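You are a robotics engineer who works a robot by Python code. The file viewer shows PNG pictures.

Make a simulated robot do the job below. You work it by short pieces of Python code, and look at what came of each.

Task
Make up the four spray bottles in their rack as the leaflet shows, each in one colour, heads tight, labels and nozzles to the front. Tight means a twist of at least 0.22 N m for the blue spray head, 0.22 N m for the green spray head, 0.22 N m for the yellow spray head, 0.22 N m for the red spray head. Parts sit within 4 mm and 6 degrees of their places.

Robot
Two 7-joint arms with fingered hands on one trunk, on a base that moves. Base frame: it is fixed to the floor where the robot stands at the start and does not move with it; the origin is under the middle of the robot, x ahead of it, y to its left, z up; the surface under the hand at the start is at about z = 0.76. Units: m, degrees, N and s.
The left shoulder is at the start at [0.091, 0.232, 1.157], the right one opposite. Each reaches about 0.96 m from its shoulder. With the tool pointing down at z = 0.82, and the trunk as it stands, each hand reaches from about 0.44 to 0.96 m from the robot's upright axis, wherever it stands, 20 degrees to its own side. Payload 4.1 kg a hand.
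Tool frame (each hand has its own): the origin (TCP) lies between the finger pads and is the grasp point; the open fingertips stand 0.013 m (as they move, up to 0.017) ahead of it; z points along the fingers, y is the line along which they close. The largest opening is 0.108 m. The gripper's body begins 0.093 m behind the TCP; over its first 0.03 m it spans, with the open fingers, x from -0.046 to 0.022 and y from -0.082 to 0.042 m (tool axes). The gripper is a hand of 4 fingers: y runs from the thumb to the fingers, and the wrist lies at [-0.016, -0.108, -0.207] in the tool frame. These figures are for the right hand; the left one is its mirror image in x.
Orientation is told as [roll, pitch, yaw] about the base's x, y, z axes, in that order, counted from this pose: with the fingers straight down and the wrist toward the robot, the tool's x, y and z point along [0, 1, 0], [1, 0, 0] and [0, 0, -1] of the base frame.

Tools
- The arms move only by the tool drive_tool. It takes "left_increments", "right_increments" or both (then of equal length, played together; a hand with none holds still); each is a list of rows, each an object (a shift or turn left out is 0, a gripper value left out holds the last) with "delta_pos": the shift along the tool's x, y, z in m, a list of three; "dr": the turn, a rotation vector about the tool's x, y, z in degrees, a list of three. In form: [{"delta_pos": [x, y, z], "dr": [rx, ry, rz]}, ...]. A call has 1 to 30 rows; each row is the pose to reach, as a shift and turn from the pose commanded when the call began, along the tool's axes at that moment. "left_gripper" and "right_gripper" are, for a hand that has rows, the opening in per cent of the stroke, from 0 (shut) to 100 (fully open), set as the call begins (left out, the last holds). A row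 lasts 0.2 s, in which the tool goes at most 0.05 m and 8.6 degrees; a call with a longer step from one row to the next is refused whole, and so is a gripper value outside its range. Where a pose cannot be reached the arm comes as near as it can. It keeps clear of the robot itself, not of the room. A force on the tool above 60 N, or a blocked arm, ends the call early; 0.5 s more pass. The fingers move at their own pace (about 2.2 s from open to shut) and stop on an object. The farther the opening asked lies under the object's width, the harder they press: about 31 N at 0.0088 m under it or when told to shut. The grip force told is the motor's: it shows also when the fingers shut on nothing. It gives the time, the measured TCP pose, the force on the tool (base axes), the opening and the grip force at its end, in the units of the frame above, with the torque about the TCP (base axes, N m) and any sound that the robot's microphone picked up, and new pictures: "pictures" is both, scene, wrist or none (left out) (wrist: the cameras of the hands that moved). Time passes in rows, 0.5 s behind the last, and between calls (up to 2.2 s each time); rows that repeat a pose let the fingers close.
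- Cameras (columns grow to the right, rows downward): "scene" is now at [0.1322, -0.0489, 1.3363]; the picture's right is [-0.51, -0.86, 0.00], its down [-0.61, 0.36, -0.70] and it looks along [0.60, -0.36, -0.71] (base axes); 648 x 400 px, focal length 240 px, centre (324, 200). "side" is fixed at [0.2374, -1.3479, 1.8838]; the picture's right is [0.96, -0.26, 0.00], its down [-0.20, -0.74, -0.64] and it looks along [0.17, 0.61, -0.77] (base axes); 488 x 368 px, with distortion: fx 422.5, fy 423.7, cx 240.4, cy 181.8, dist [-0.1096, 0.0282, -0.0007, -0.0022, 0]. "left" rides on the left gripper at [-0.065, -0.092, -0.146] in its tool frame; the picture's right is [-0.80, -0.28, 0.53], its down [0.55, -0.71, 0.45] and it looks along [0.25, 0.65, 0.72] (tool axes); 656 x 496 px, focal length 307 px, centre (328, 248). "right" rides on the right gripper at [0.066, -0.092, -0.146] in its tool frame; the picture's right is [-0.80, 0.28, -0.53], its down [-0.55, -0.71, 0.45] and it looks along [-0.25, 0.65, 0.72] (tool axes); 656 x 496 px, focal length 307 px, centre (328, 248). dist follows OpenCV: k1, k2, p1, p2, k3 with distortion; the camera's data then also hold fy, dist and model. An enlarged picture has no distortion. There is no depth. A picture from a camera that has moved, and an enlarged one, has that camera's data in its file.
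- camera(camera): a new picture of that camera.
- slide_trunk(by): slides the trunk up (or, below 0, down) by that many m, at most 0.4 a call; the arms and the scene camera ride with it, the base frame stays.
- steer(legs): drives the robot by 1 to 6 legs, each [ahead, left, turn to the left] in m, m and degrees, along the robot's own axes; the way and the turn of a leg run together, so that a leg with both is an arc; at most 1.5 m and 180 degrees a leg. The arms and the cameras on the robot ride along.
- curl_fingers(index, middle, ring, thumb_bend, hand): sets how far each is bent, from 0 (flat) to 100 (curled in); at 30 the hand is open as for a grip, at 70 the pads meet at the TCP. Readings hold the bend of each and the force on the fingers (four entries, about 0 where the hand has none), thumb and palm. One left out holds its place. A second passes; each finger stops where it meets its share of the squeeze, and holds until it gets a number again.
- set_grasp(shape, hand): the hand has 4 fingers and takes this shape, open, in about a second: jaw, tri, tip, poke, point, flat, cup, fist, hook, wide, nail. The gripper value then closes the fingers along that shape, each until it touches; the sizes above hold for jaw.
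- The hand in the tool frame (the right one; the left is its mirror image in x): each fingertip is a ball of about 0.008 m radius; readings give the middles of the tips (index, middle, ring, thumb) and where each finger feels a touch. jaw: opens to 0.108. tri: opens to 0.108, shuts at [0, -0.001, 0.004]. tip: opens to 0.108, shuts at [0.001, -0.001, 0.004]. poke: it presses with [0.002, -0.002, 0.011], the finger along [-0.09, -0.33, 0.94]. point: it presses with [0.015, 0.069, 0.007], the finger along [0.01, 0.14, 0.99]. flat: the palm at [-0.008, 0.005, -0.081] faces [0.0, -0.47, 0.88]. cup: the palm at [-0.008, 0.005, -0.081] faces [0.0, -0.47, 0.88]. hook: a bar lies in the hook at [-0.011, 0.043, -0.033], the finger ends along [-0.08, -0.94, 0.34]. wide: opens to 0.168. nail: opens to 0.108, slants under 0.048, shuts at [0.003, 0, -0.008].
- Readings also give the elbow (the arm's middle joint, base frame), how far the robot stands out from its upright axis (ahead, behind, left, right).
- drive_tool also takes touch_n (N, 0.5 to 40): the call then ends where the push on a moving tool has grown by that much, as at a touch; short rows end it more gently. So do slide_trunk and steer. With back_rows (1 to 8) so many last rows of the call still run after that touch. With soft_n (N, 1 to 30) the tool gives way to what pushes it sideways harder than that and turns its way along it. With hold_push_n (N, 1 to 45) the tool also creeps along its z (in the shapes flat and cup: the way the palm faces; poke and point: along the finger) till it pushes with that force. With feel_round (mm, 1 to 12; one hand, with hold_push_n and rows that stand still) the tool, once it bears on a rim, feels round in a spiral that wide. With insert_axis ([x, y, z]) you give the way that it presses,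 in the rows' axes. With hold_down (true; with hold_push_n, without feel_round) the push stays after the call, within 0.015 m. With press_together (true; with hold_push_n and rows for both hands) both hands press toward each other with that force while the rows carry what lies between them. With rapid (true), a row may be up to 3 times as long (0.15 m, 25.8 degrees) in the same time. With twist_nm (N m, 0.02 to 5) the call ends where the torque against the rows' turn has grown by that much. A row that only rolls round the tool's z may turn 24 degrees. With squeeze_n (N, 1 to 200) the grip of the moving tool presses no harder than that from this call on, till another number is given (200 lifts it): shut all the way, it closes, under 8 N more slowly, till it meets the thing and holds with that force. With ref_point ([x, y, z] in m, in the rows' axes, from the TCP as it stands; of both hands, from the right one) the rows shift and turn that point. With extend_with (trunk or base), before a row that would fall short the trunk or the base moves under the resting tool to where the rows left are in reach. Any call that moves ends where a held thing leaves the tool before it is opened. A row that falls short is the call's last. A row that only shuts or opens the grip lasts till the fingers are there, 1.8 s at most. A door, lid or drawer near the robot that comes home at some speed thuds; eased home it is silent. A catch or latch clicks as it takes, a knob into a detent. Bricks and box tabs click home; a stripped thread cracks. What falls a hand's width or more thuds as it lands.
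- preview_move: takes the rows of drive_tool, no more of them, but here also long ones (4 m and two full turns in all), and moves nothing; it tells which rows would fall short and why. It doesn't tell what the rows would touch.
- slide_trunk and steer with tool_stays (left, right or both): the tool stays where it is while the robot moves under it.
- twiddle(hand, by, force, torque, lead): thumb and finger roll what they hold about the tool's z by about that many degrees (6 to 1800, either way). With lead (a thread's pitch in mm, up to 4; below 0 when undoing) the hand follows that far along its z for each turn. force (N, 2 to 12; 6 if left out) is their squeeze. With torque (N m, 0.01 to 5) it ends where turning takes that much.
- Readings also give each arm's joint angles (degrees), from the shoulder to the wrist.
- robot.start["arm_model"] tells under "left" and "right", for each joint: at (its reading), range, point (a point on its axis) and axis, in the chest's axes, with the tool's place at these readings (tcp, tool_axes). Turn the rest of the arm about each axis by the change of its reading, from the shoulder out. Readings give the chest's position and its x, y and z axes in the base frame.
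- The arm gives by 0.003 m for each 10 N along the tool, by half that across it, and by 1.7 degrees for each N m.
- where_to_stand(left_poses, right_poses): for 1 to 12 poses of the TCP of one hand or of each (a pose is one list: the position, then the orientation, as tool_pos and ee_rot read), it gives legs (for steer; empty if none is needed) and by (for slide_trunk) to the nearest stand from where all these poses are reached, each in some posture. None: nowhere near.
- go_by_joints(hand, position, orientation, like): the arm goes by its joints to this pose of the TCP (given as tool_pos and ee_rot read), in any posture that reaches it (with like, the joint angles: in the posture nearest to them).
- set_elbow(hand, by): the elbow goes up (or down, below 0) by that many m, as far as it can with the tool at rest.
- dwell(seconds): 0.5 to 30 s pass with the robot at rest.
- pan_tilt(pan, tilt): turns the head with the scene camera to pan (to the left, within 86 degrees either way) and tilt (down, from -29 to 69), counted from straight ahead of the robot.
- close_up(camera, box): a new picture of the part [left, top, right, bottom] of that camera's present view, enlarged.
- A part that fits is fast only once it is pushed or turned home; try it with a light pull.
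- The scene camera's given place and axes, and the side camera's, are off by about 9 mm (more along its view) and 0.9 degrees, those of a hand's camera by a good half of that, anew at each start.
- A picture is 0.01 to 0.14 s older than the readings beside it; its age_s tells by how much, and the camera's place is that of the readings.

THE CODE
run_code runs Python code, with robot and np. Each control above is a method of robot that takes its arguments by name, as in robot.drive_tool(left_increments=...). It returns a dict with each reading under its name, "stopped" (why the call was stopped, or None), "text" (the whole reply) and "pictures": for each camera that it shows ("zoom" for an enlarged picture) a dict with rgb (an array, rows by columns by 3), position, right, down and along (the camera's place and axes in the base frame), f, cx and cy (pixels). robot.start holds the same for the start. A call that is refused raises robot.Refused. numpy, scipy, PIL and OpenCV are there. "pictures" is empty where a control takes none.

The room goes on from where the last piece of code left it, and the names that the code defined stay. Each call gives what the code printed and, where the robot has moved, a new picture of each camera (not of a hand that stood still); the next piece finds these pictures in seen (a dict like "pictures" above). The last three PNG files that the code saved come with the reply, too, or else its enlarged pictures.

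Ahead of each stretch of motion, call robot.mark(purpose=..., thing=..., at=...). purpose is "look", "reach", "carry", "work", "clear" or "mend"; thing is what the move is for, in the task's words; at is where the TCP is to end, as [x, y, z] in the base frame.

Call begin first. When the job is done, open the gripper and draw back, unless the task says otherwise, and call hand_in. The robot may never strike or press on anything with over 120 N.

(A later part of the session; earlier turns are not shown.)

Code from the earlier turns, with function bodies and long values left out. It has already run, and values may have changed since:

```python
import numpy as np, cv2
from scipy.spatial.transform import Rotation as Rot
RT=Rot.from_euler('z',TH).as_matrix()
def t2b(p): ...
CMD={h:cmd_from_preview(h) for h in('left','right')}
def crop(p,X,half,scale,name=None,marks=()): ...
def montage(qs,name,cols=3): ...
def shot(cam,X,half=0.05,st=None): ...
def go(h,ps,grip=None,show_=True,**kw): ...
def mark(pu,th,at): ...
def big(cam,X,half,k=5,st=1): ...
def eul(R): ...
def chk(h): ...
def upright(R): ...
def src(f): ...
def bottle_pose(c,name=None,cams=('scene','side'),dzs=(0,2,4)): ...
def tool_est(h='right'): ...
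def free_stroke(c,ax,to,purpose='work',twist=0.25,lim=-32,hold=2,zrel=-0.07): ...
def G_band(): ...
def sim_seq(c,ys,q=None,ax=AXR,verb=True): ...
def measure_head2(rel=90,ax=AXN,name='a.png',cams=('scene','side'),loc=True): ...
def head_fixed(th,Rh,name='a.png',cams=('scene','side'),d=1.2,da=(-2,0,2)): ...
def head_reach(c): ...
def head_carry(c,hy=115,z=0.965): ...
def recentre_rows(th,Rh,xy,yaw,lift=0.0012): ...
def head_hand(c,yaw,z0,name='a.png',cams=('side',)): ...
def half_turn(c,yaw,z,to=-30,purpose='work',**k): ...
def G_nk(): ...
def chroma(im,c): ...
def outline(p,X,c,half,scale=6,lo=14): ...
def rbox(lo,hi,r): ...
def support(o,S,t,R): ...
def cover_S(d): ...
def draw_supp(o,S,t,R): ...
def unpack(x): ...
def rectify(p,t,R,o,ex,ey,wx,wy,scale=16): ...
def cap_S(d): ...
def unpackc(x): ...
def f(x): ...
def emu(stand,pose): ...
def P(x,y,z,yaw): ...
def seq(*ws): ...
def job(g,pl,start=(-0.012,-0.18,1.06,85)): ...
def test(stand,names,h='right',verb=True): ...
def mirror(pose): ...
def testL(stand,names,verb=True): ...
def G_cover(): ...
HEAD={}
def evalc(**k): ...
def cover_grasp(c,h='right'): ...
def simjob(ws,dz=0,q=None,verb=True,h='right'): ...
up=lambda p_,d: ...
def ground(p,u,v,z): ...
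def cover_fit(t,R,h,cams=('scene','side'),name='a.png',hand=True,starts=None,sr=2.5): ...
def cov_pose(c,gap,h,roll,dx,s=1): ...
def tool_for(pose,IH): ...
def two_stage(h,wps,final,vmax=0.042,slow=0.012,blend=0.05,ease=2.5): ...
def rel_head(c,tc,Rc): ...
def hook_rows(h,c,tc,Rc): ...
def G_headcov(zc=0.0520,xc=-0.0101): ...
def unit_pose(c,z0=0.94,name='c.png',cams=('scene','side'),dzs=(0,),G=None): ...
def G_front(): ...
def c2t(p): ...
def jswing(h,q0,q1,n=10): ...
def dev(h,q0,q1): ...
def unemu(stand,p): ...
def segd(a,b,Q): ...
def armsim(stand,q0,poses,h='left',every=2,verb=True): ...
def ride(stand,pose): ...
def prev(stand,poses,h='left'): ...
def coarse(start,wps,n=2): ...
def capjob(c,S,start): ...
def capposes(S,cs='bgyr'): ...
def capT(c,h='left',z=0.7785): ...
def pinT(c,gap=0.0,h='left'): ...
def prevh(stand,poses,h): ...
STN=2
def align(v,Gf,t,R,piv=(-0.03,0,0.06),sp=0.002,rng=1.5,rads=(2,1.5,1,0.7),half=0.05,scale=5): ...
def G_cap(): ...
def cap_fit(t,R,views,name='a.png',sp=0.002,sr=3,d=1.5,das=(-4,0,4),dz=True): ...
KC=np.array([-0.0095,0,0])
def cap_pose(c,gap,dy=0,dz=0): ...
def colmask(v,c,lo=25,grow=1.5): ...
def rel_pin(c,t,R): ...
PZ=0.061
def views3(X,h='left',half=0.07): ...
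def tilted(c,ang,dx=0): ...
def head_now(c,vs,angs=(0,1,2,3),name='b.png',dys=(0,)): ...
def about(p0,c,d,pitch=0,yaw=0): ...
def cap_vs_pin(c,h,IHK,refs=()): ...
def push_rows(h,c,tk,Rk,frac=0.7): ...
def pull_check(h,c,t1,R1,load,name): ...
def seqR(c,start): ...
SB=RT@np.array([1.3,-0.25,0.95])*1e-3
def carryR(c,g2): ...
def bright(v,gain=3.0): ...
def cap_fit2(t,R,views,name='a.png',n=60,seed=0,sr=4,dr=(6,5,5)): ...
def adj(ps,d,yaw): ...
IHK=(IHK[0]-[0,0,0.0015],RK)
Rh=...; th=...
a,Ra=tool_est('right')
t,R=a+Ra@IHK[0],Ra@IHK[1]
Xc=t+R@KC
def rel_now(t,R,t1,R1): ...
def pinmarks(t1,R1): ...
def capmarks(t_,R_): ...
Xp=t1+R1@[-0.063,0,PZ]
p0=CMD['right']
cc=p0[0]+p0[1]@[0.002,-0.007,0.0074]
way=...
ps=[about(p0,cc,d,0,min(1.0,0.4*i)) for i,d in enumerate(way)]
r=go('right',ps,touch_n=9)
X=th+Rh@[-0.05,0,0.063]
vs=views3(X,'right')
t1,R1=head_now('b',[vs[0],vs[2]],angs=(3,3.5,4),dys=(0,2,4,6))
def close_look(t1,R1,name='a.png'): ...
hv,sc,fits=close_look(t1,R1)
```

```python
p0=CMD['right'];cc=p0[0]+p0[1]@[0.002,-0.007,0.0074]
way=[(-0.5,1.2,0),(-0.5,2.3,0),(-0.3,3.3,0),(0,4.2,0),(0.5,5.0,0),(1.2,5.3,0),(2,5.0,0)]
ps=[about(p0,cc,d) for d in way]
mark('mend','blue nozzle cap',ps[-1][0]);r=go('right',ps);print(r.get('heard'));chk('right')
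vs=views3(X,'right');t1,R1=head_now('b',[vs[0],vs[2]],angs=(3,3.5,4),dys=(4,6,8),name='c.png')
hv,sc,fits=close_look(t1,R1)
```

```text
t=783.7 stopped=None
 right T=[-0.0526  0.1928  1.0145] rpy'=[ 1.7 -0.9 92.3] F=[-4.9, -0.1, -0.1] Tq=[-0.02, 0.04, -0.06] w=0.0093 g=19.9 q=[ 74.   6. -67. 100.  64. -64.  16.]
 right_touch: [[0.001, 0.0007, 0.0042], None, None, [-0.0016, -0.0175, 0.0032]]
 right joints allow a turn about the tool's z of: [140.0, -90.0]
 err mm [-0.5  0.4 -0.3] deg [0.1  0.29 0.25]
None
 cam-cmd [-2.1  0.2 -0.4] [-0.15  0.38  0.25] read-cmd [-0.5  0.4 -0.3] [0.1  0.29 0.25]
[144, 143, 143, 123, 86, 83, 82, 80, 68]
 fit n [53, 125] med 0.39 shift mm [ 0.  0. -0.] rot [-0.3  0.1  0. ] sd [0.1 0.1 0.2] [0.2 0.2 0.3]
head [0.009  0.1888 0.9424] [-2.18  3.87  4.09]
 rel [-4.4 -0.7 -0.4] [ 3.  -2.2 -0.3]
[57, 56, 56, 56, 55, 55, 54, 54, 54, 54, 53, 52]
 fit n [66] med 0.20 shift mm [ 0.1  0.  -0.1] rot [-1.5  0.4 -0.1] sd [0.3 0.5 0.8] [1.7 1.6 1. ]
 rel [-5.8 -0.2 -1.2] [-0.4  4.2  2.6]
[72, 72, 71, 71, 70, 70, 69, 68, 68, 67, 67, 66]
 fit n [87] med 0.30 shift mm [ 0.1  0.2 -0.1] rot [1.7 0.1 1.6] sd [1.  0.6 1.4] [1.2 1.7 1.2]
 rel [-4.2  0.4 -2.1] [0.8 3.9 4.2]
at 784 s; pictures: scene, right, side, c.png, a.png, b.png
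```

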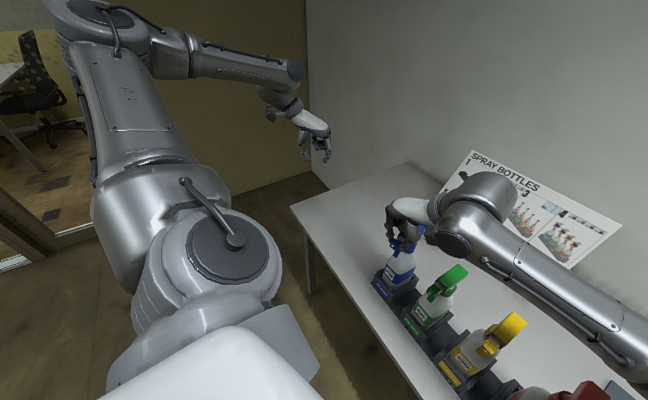

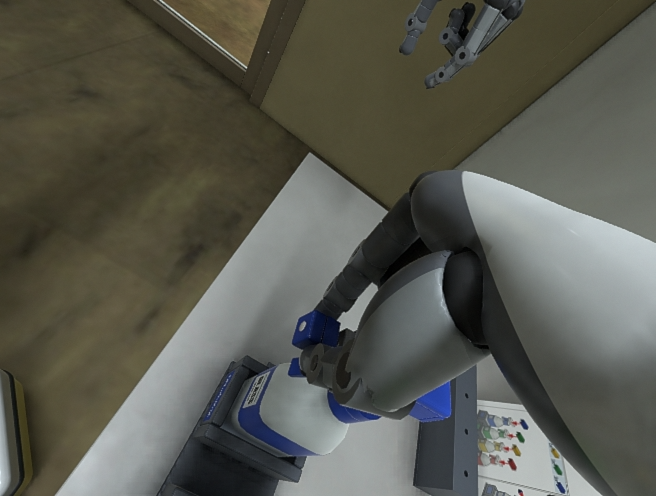

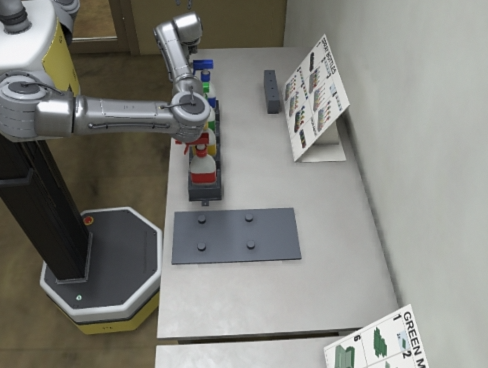

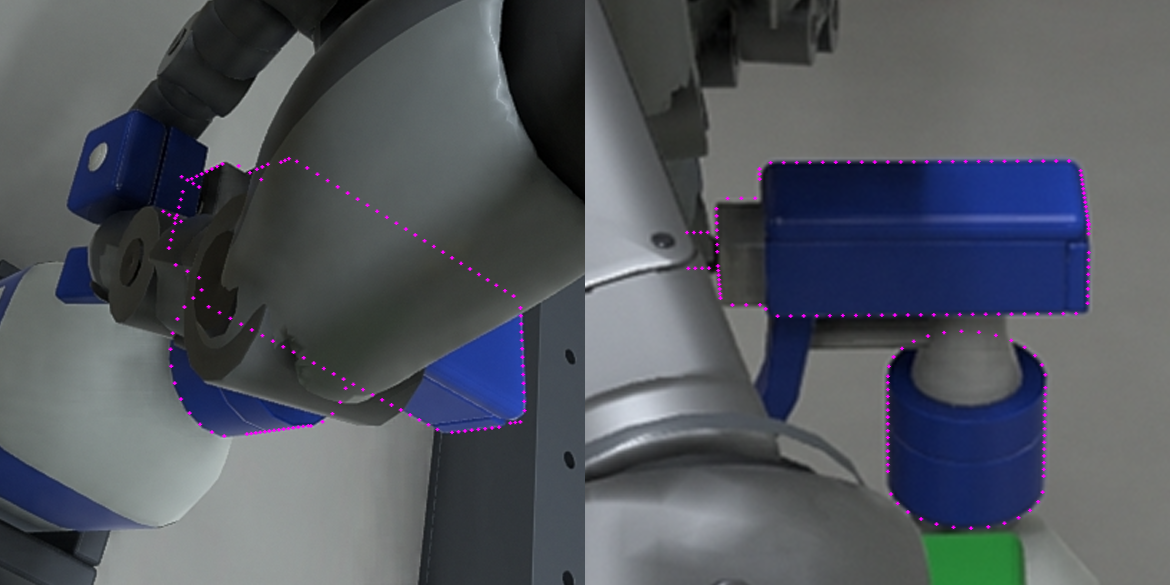

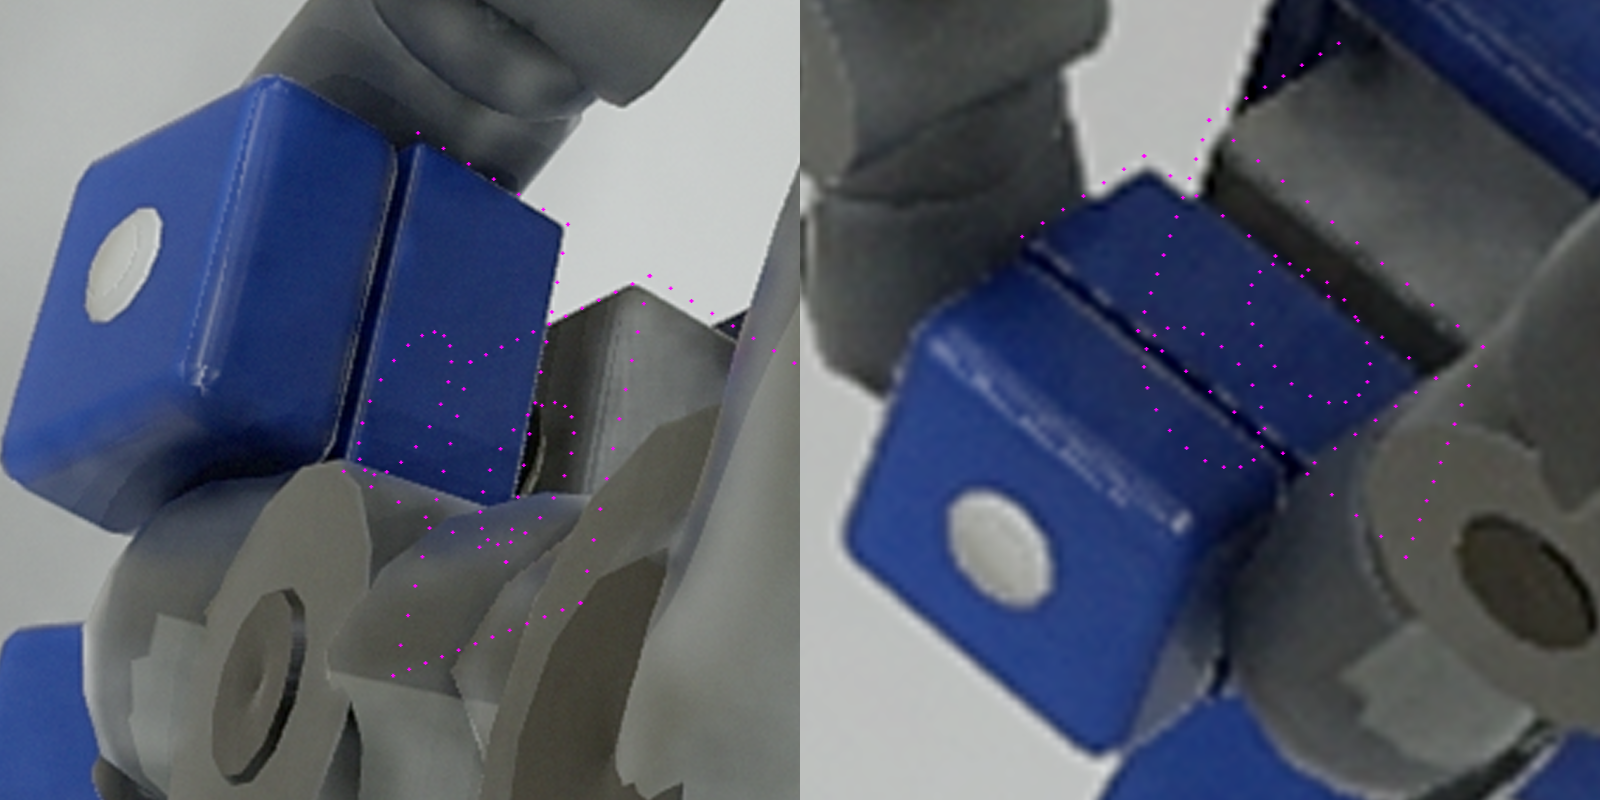

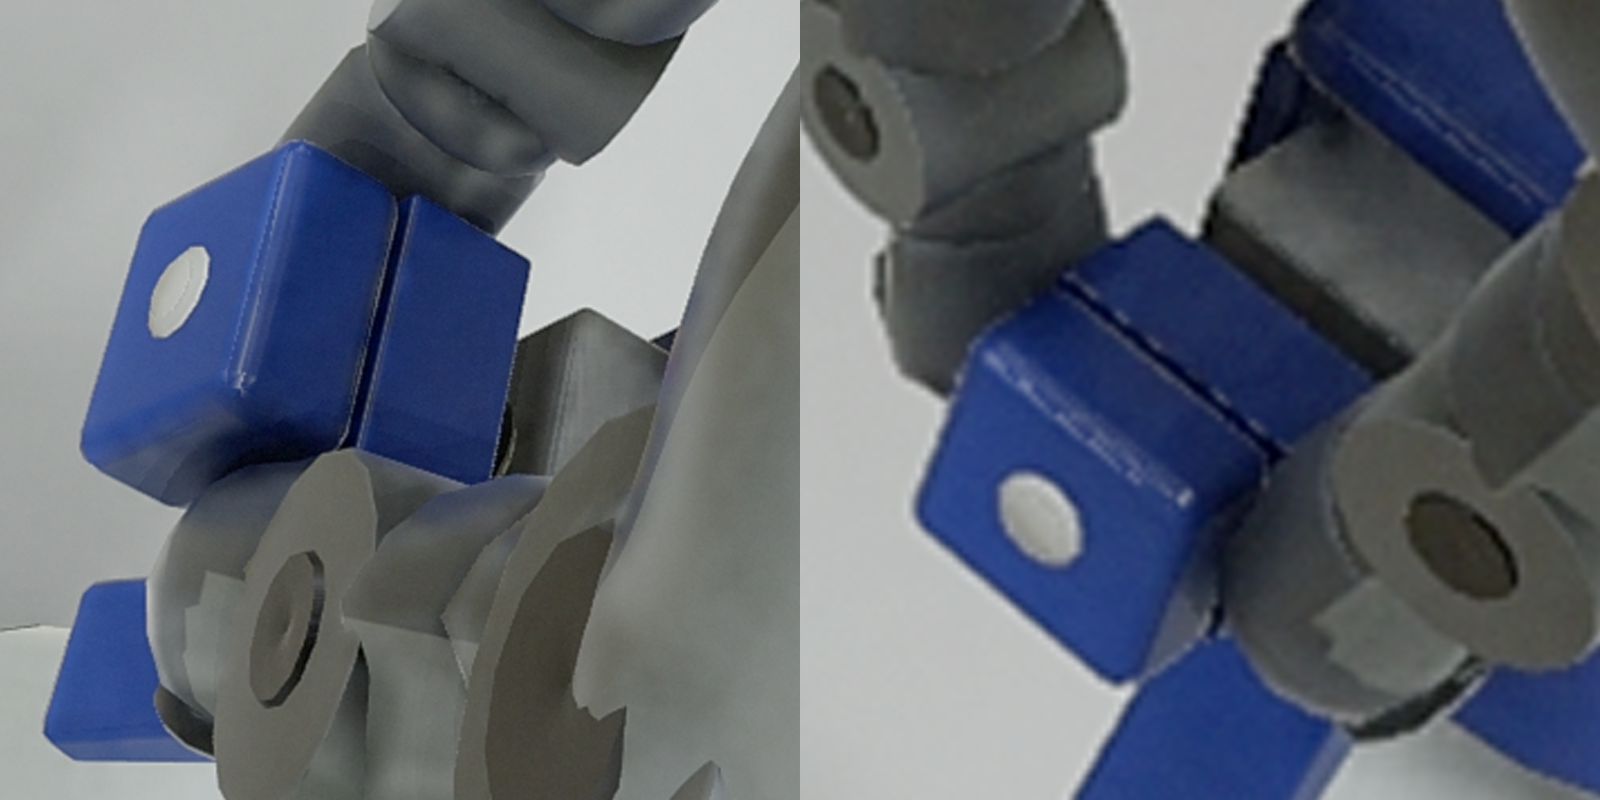

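```python
p0=CMD['right'];cc=p0[0]+p0[1]@[0.002,-0.007,0.0074]
way=[(1,-1.5,0),(2.5,-3,-0.2),(4,-4,-0.4),(5.5,-4.7,-0.5),(7,-5,-0.5),(8.3,-5,-0.5),(9.5,-5,-0.4),(10.5,-5,-0.3),(11.3,-5,-0.2)]
ps=[about(p0,cc,d) for d in way]
mark('work','blue nozzle cap',ps[-2][0]);r=go('right',ps,touch_n=11);print(r.get('heard'));chk('right')
vs=views3(X,'right');t1,R1=head_now('b',[vs[0],vs[2]],angs=(3,3.5,4),dys=(0,2,4,6),name='c.png')
montage([crop(bright(v,2.5),X,0.035,8) for v in vs],'a.png')
```

```text
t=785.9 stopped=stopped in row 9 (right hand): the force on the tool changed by as much as was asked; the commanded pose now lies on the row's line, as far along as the tool got
 right T=[-0.0506  0.1875  1.0138] rpy'=[ 1.8 -0.9 92. ] F=[-5.6, 1.1, -1.9] Tq=[0.01, 0.0, -0.04] w=0.0091 g=20.2 q=[ 73.   7. -67. 100.  64. -64.  16.]
 right_touch: [[0.0025, 0.0028, 0.004], None, None, [0.0003, -0.0146, 0.003]]
 right joints allow a turn about the tool's z of: [140.0, -90.0]
 heard: snap
 stopped in row 9 (right hand): the force on the tool changed by as much as was asked; the commanded pose now lies on the row's line, as far along as the tool got
 err mm [-9.8  0.1 -0.8] deg [ 0.09  0.39 -0.05]
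snap
 cam-cmd [-2.   0.7  0.7] [-0.1   0.34  0.09] read-cmd [-2.8  0.5 -0.2] [ 0.09  0.39 -0.04]
[122, 122, 122, 122, 113, 112, 102, 93, 69, 68, 37, 36]
 fit n [43, 124] med 0.41 shift mm [-0.1 -0.  -0. ] rot [-0.2 -0.1  0. ] sd [0.1 0.1 0.2] [0.2 0.2 0.3]
head [0.0076 0.1862 0.9428] [-1.24  3.03  4.81]
at 786 s; pictures: scene, right, side, c.png, a.png
```

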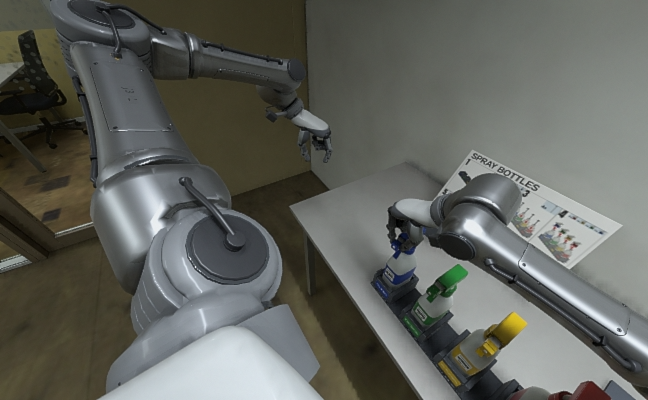

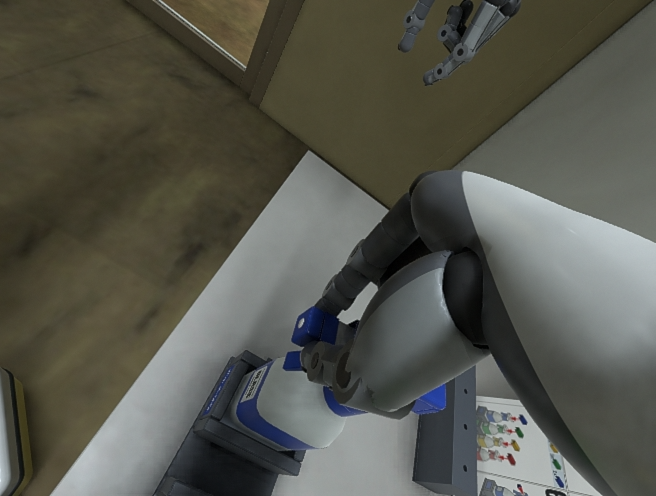

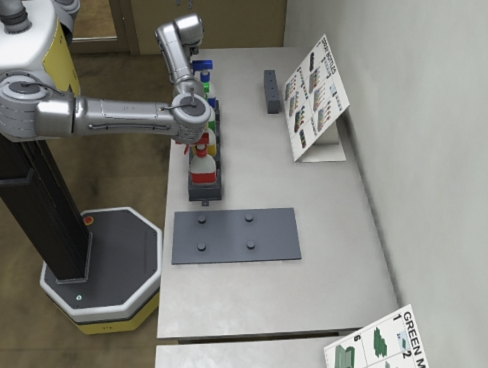

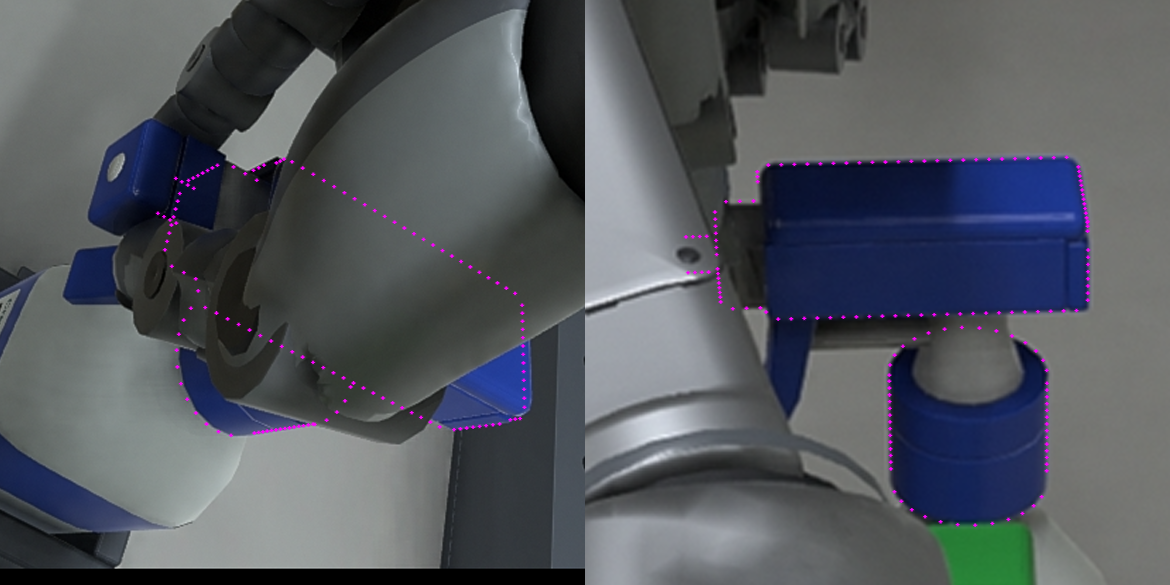

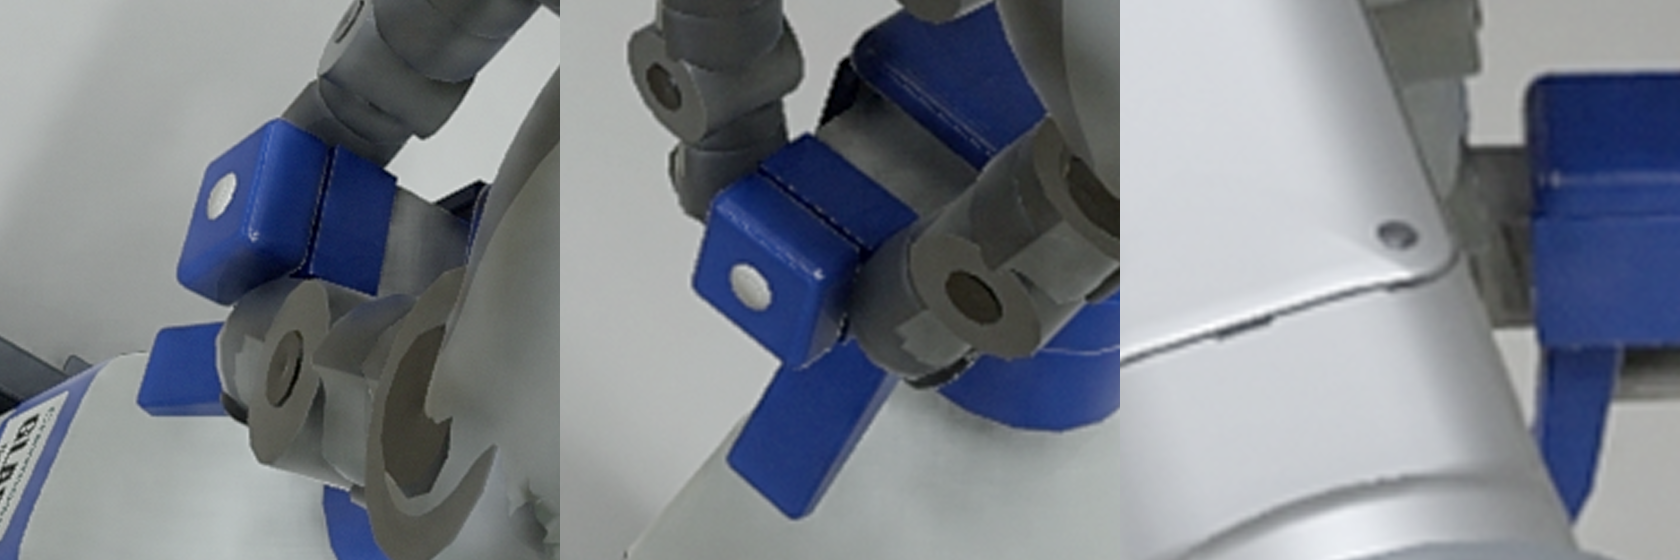

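```python
def pull_check(h,c,t1,R1,load,name):
    p0=CMD[h];cc=p0[0]+p0[1]@[0.002,-0.007,0.007];th,Rh=HEAD[c];Kc=np.array([-0.0644,0,PZ])
    d=RT.T@((th+upright(Rh)@Kc)-(t1+R1@Kc))*1e3;lean=eul(R1)[1];d[0]-=load;print('to upright',d.round(1))
    way=[([-load,0,0],0)]+[([-load+(d[0]+load)*u,d[1]*u,(d[2]+0.3)*u],-lean*u) for u in(0.3,0.65,1)]+[([d[0]-x,d[1]-0.08*x,d[2]+0.3-0.1*x],-lean-0.25*min(x,10.5)) for x in(4,8,11,12.5)]
    ps=[about(p0,cc,a,b) for a,b in way];mark('work',name,ps[-1][0]);r=go(h,ps);print(r.get('heard'))
    return [ps[-2],ps[-3],ps[-4],about(p0,cc,np.array(way[3][0])+[-0.7,0,0],way[3][1]),about(p0,cc,np.array(way[3][0])+[0.3,0,0],way[3][1])]
back=pull_check('right','b',t1,R1,3.3,'blue nozzle cap')
X=th+Rh@[-0.062,0,0.06];vs=views3(X,'right');montage([crop(bright(v,2.5),X,0.035,8) for v in vs],'a.png')
t2,R2=head_now('b',[vs[0],vs[2]],angs=(-3.5,-3,-2.5,-2),dys=(-2,0,2),name='c.png')
```

```text
to upright [-14.5  -4.5  -6.1]
t=788.0 stopped=None
 right T=[-0.0736  0.1813  1.0066] rpy'=[-4.2 -0.4 92.4] F=[5.2, -0.2, 0.2] Tq=[0.01, -0.04, 0.0] w=0.0111 g=20.1 q=[ 72.   7. -70. 107.  55. -66.  22.]
 right_touch: [[0.0023, 0.0012, 0.0037], None, None, [-0.0011, -0.0163, 0.0017]]
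 right joints allow a turn about the tool's z of: [80.0, -120.0]
 err mm [ 2.  -0.3 -0.6] deg [-0.2   0.03  0.28]
None
[125, 125, 124, 124, 120, 119, 118, 80, 78, 74, 50, 49]
 fit n [32, 129] med 0.34 shift mm [-0.  -0.2  0.2] rot [0.  0.1 0.6] sd [0.1 0.2 0.2] [0.3 0.2 0.3]
head [-0.008   0.1811  0.943 ] [-0.18 -2.56  5.52]
at 788 s; pictures: scene, right, side, a.png, c.png
```

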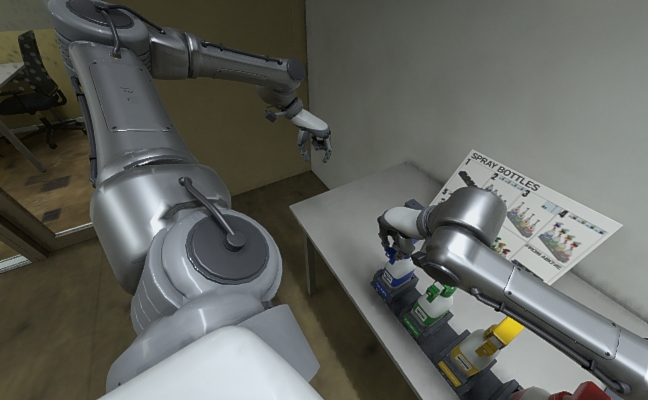

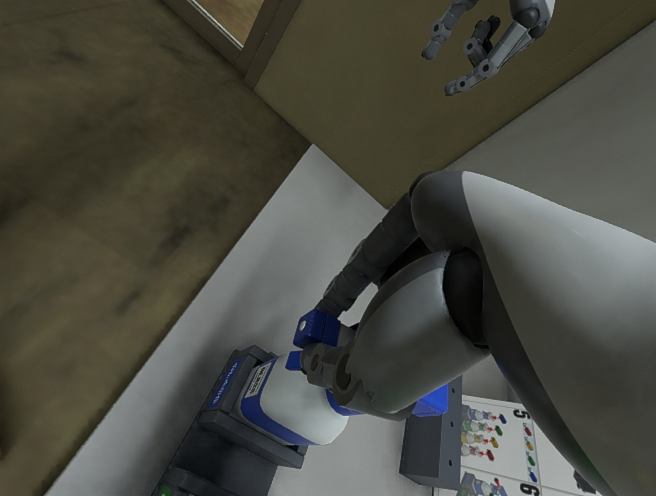

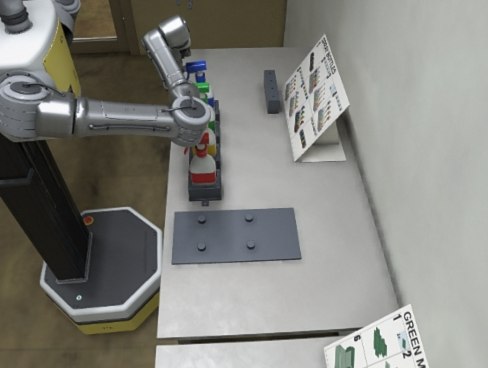

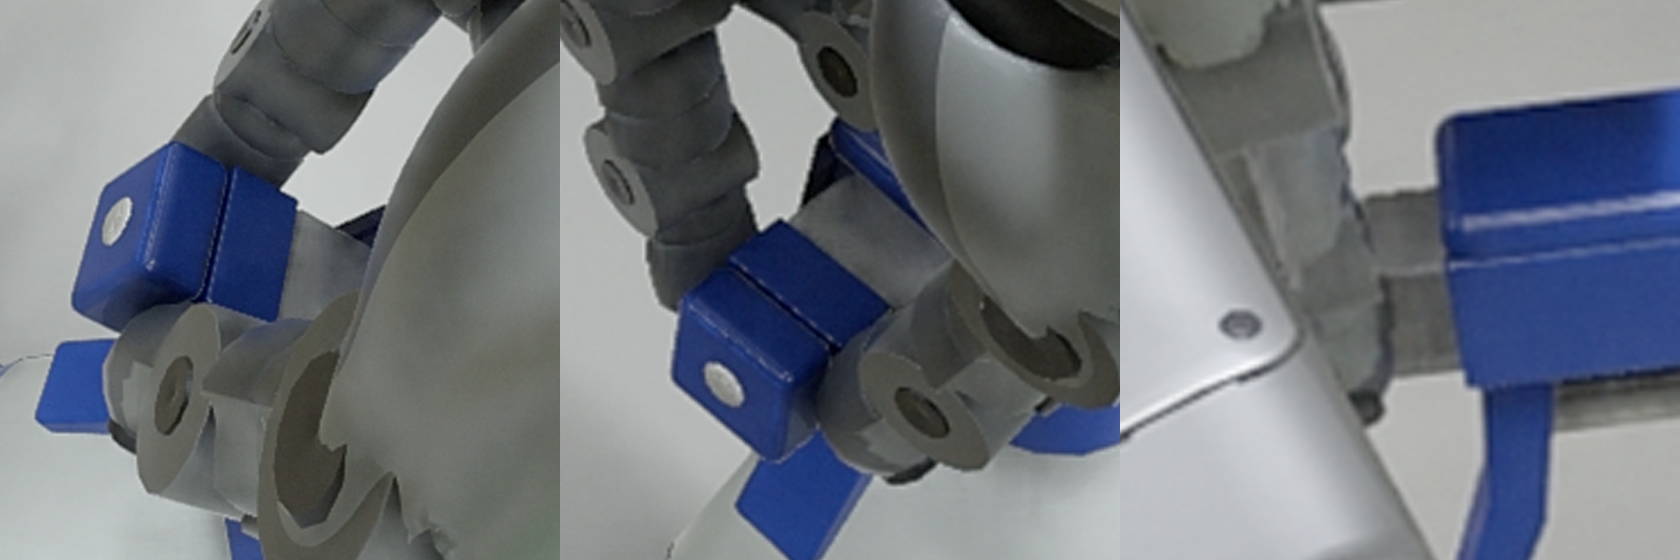

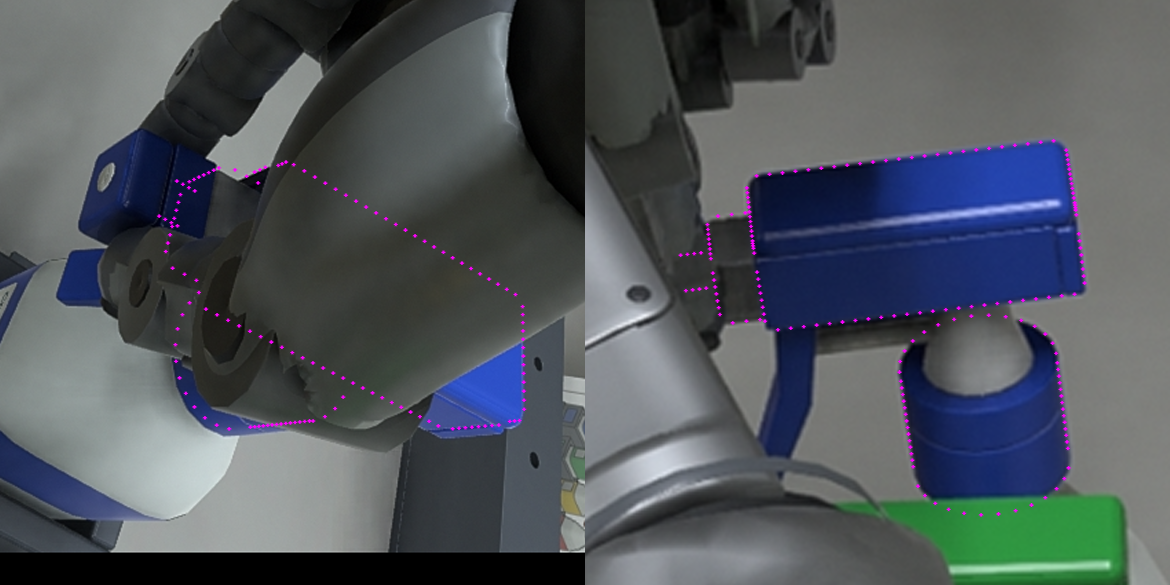

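```python
bk=adj(back,[-1.0,0.6,-1.0],-3.0)
mark('work','blue nozzle cap',bk[-1][0]);r=go('right',bk)
vs=views3(X,'right');t1,R1=head_now('b',[vs[0],vs[2]],angs=(-1,0,1),dys=(-1,1),name='c.png')
```

```text
t=789.5 stopped=None
 right T=[-0.062   0.1831  1.0079] rpy'=[-1.5 -0.8 89. ] F=[0.7, 0.2, -0.7] Tq=[-0.01, -0.04, -0.03] w=0.0099 g=19.8 q=[ 72.   7. -69. 105.  56. -66.  23.]
 right_touch: [[0.0027, 0.0004, 0.0046], None, None, [-0.0004, -0.0159, 0.0031]]
 right joints allow a turn about the tool's z of: [140.0, -110.0]
 err mm [ 1.4 -0.   0.6] deg [ 0.11  0.11 -0.09]
[116, 116, 116, 115, 73, 65]
 fit n [32, 119] med 0.36 shift mm [-0.  -0.1  0. ] rot [-0.   0.   0.2] sd [0.1 0.2 0.2] [0.2 0.2 0.3]
head [-0.0016  0.1816  0.9414] [-0.33  0.09  5.6 ]
at 790 s; pictures: scene, right, side, c.png
```

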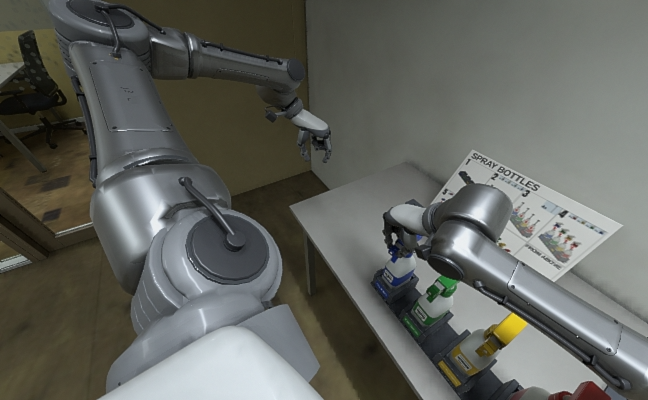

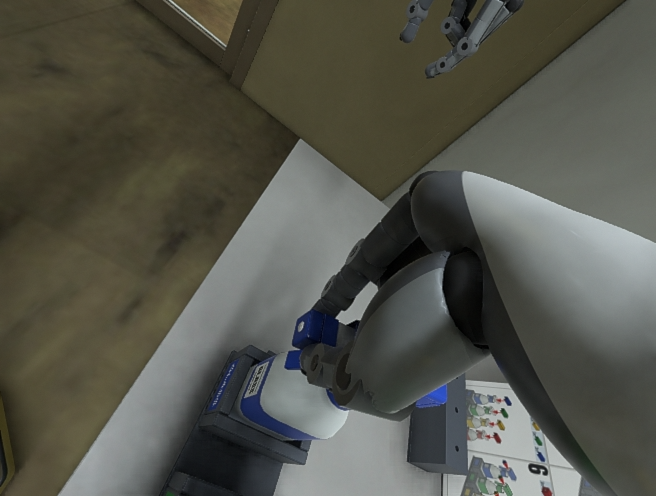

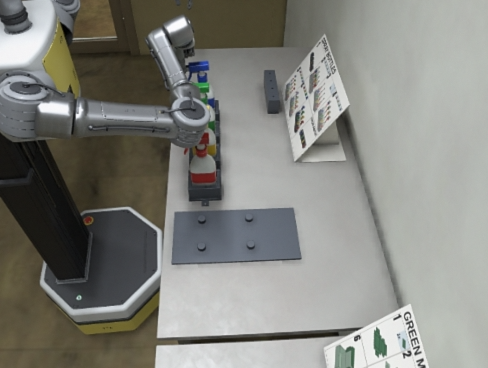

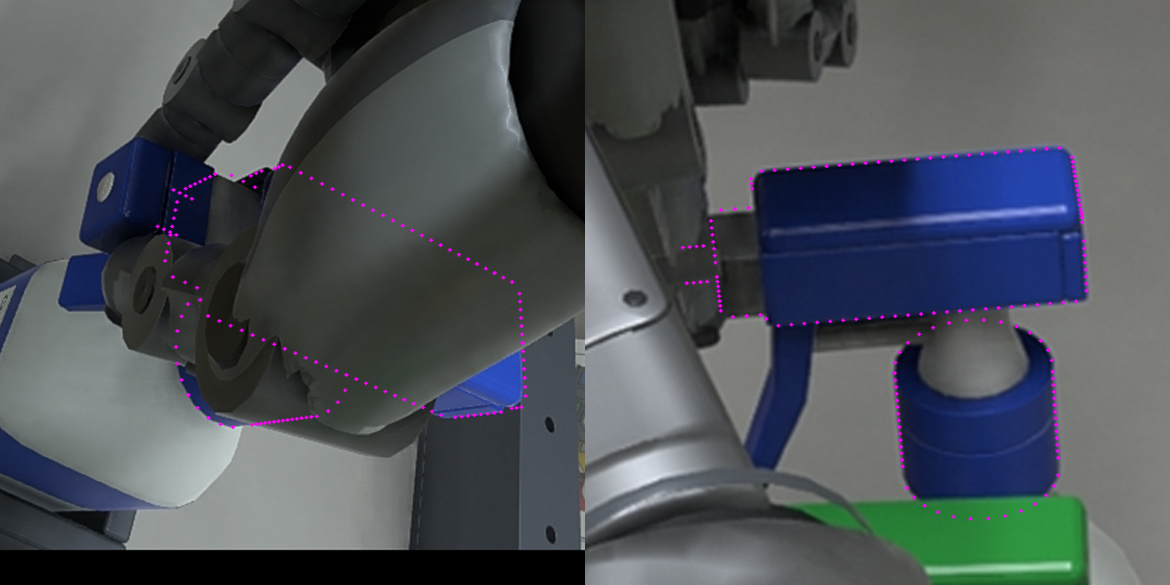

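```python
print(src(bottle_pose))
Xb=t2b([0,0.18,0.83])
montage([crop(bright(v,1.8),Xb,0.075,4) for v in (shot('right',Xb,0.09,STN),big('scene',Xb,0.09,6,STN),shot('left',Xb,0.09,STN))],'a.png')
```

```text
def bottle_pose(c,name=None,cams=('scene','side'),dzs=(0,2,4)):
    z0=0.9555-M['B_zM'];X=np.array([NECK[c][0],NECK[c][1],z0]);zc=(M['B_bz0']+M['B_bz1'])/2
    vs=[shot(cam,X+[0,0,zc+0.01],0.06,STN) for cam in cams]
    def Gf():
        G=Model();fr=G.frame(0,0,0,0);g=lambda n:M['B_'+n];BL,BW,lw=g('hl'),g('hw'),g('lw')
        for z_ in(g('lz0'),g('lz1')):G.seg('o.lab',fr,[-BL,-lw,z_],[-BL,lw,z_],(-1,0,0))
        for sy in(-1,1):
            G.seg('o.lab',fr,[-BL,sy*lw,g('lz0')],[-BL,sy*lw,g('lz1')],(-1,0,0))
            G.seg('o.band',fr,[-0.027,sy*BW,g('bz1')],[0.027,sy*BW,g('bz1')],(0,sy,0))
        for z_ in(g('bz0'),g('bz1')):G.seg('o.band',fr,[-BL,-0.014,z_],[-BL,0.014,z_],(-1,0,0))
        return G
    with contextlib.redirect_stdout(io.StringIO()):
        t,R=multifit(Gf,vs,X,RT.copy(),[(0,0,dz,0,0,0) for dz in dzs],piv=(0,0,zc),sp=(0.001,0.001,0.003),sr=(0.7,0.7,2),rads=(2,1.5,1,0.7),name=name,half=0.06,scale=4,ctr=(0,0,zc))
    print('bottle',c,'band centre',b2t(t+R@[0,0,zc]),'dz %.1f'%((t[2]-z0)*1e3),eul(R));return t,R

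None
at 790 s; pictures: a.png
```

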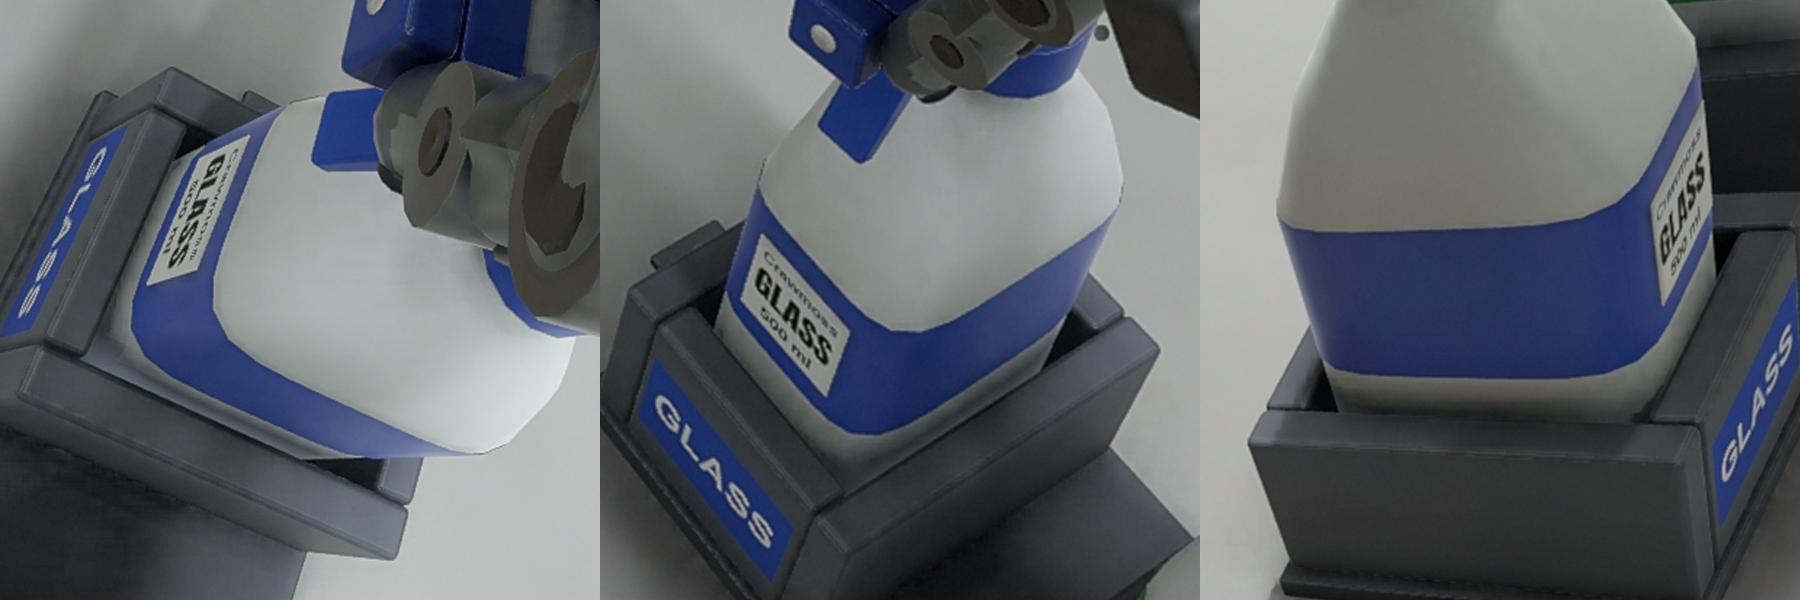

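```python
for cams in(('scene',),('right',),('left',),('scene','right','left')):
    print(cams);tB,RB=bottle_pose('b',name='a.png' if len(cams)>1 else None,cams=cams)
vs=views3(X,'right')
for sel in([2],[1,2]):head_now('b',[vs[i] for i in sel],angs=(-1,0,1),dys=(-1,1),name=None)
```

```text
('scene',)
bottle b band centre [-0.0004  0.1814  0.8585] dz 2.8 [-0.4  -0.39  0.54]
('right',)
bottle b band centre [-0.001   0.1814  0.8561] dz 0.3 [-0.24 -0.35  0.6 ]
('left',)
bottle b band centre [-0.0022  0.1793  0.8584] dz 2.7 [-1.   -0.28  0.4 ]
('scene', 'right', 'left')
bottle b band centre [-0.0024  0.18    0.8599] dz 4.2 [-1.84 -0.25  0.41]
[99, 98, 98, 98, 55, 54]
 fit n [117] med 0.21 shift mm [-0.   0.3 -0.2] rot [-0.  -0.   0.1] sd [0.1 1.5 1.1] [0.5 0.2 0.5]
head [-0.0016  0.182   0.9415] [0.08 0.01 5.46]
[145, 135, 134, 133, 70, 67]
 fit n [57, 117] med 0.33 shift mm [-0. -0.  0.] rot [-0.   0.1  0.1] sd [0.1 0.1 0.2] [0.2 0.2 0.2]
head [-0.0015  0.1827  0.9408] [-0.14 -0.    5.24]
at 790 s; pictures: a.png
```

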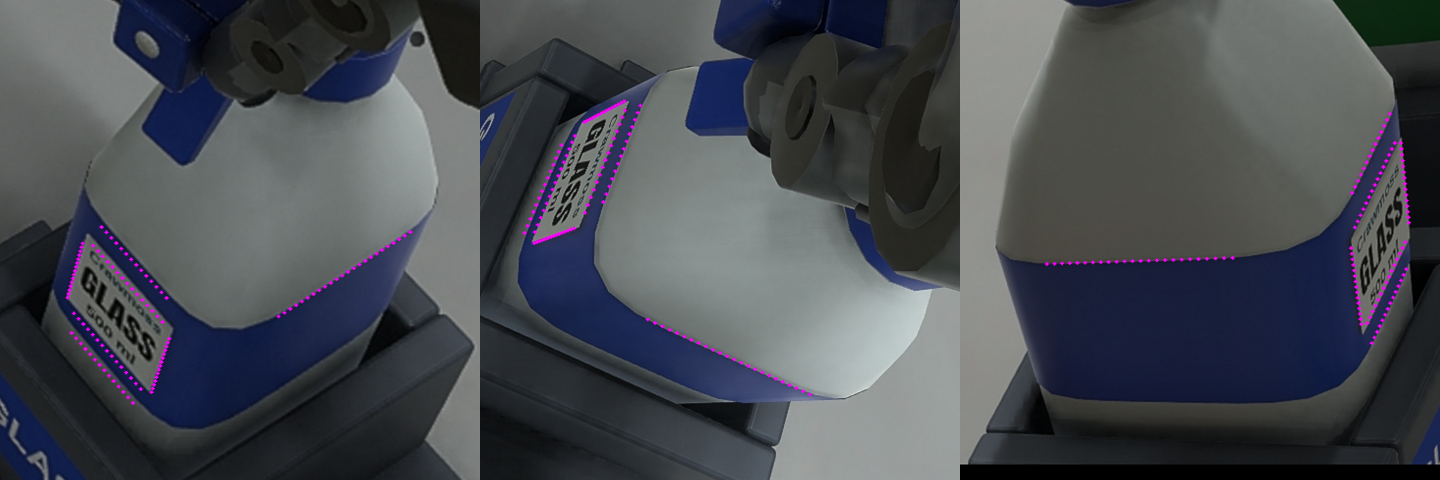

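```python
p0=CMD['right'];cc=p0[0]+p0[1]@[0.002,-0.007,0.007]
ps=[about(p0,cc,d,0,yw) for d,yw in(([0.8,0.3,0],-1.8),([1.3,0.8,0],-3.8),([1.4,1.1,-0.4],-5.3),([1.4,1.1,-1.2],-5.5))]
mark('work','blue spray head',ps[-1][0]);r=go('right',ps)
vs=views3(X,'right');t1,R1=head_now('b',vs[1:],angs=(-1,0,1),dys=(-1,1),name='c.png');tB,RB=bottle_pose('b',cams=('right',))
```

```text
t=790.8 stopped=None
 right T=[-0.0616  0.1821  1.0067] rpy'=[-1.7 -0.9 83.6] F=[-1.1, -1.1, 2.9] Tq=[-0.05, 0.08, 0.05] w=0.0094 g=20.4 q=[ 71.   7. -70. 106.  51. -68.  30.]
 right_touch: [[0.0026, 0.0013, 0.0045], None, None, [0.0, -0.0161, 0.0029]]
 right joints allow a turn about the tool's z of: [130.0, -110.0]
 err mm [-0.2 -1.9  0.6] deg [ 0.2  -0.11  0.01]
[134, 133, 133, 132, 131, 113]
 fit n [47, 127] med 0.35 shift mm [-0.   0.1 -0.1] rot [ 0.  -0.  -0.1] sd [0.1 0.2 0.2] [0.3 0.2 0.3]
head [-0.0004  0.1807  0.9401] [0.46 0.34 3.33]
bottle b band centre [-0.0007  0.1813  0.8618] dz 6.1 [-0.06  0.88 -1.7 ]
at 791 s; pictures: scene, right, side, c.png
```

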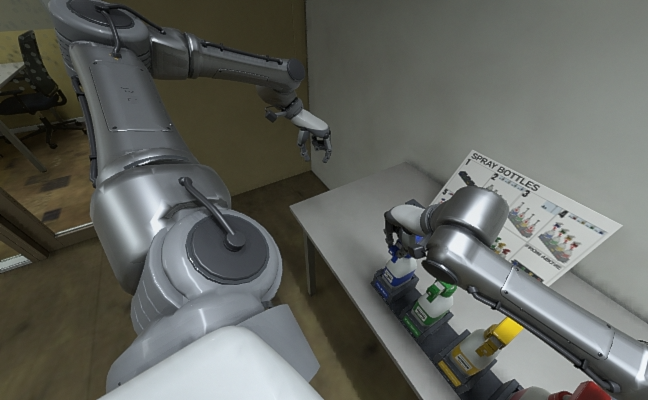

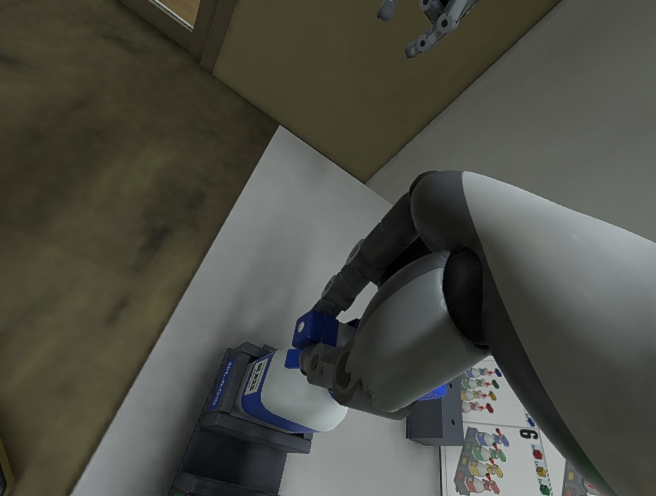

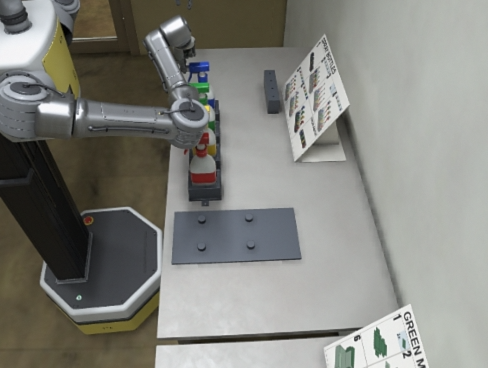

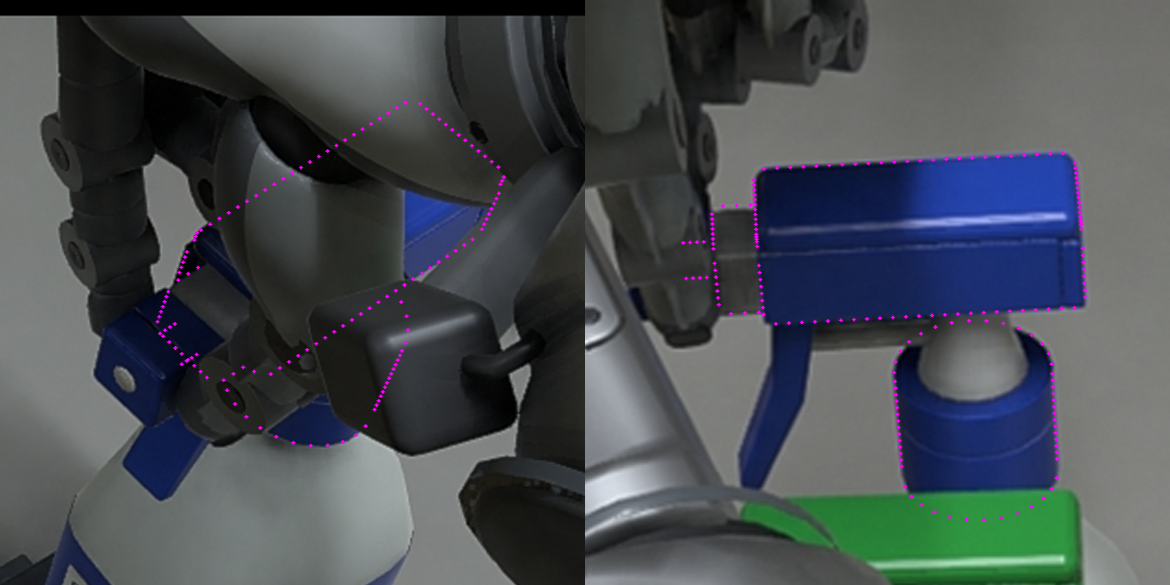

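```python
p0=CMD['right'];mark('clear','blue nozzle cap',p0[0]);r=go('right',[p0],grip=50)
vs=views3(X,'right');t1,R1=head_now('b',vs[1:],angs=(-1,0,1),dys=(-1,1),name='c.png');montage([crop(bright(v,2.5),X,0.035,8) for v in vs],'a.png')
```

```text
t=792.7 stopped=None
 right T=[-0.0593  0.1834  1.0054] rpy'=[-1.7 -0.8 83.5] F=[0.4, 0.9, -0.7] Tq=[0.0, -0.02, -0.03] w=0.0587 g=0.0 q=[ 71.   6. -70. 106.  51. -68.  30.]
 left_mean force: [-0.03, -0.02, 0.21]
 right_mean force: [-0.36, -0.42, 0.74]
 right joints allow a turn about the tool's z of: [130.0, -110.0]
 err mm [ 2.1 -0.6 -0.7] deg [ 0.1  -0.1  -0.09]
[136, 135, 135, 133, 132, 89]
 fit n [52, 127] med 0.40 shift mm [ 0.  -0.1  0. ] rot [ 0.  -0.1 -0.1] sd [0.1 0.2 0.2] [0.3 0.2 0.2]
head [-0.0003  0.1815  0.9396] [0.53 0.21 3.96]
at 793 s; pictures: scene, right, side, c.png, a.png
```

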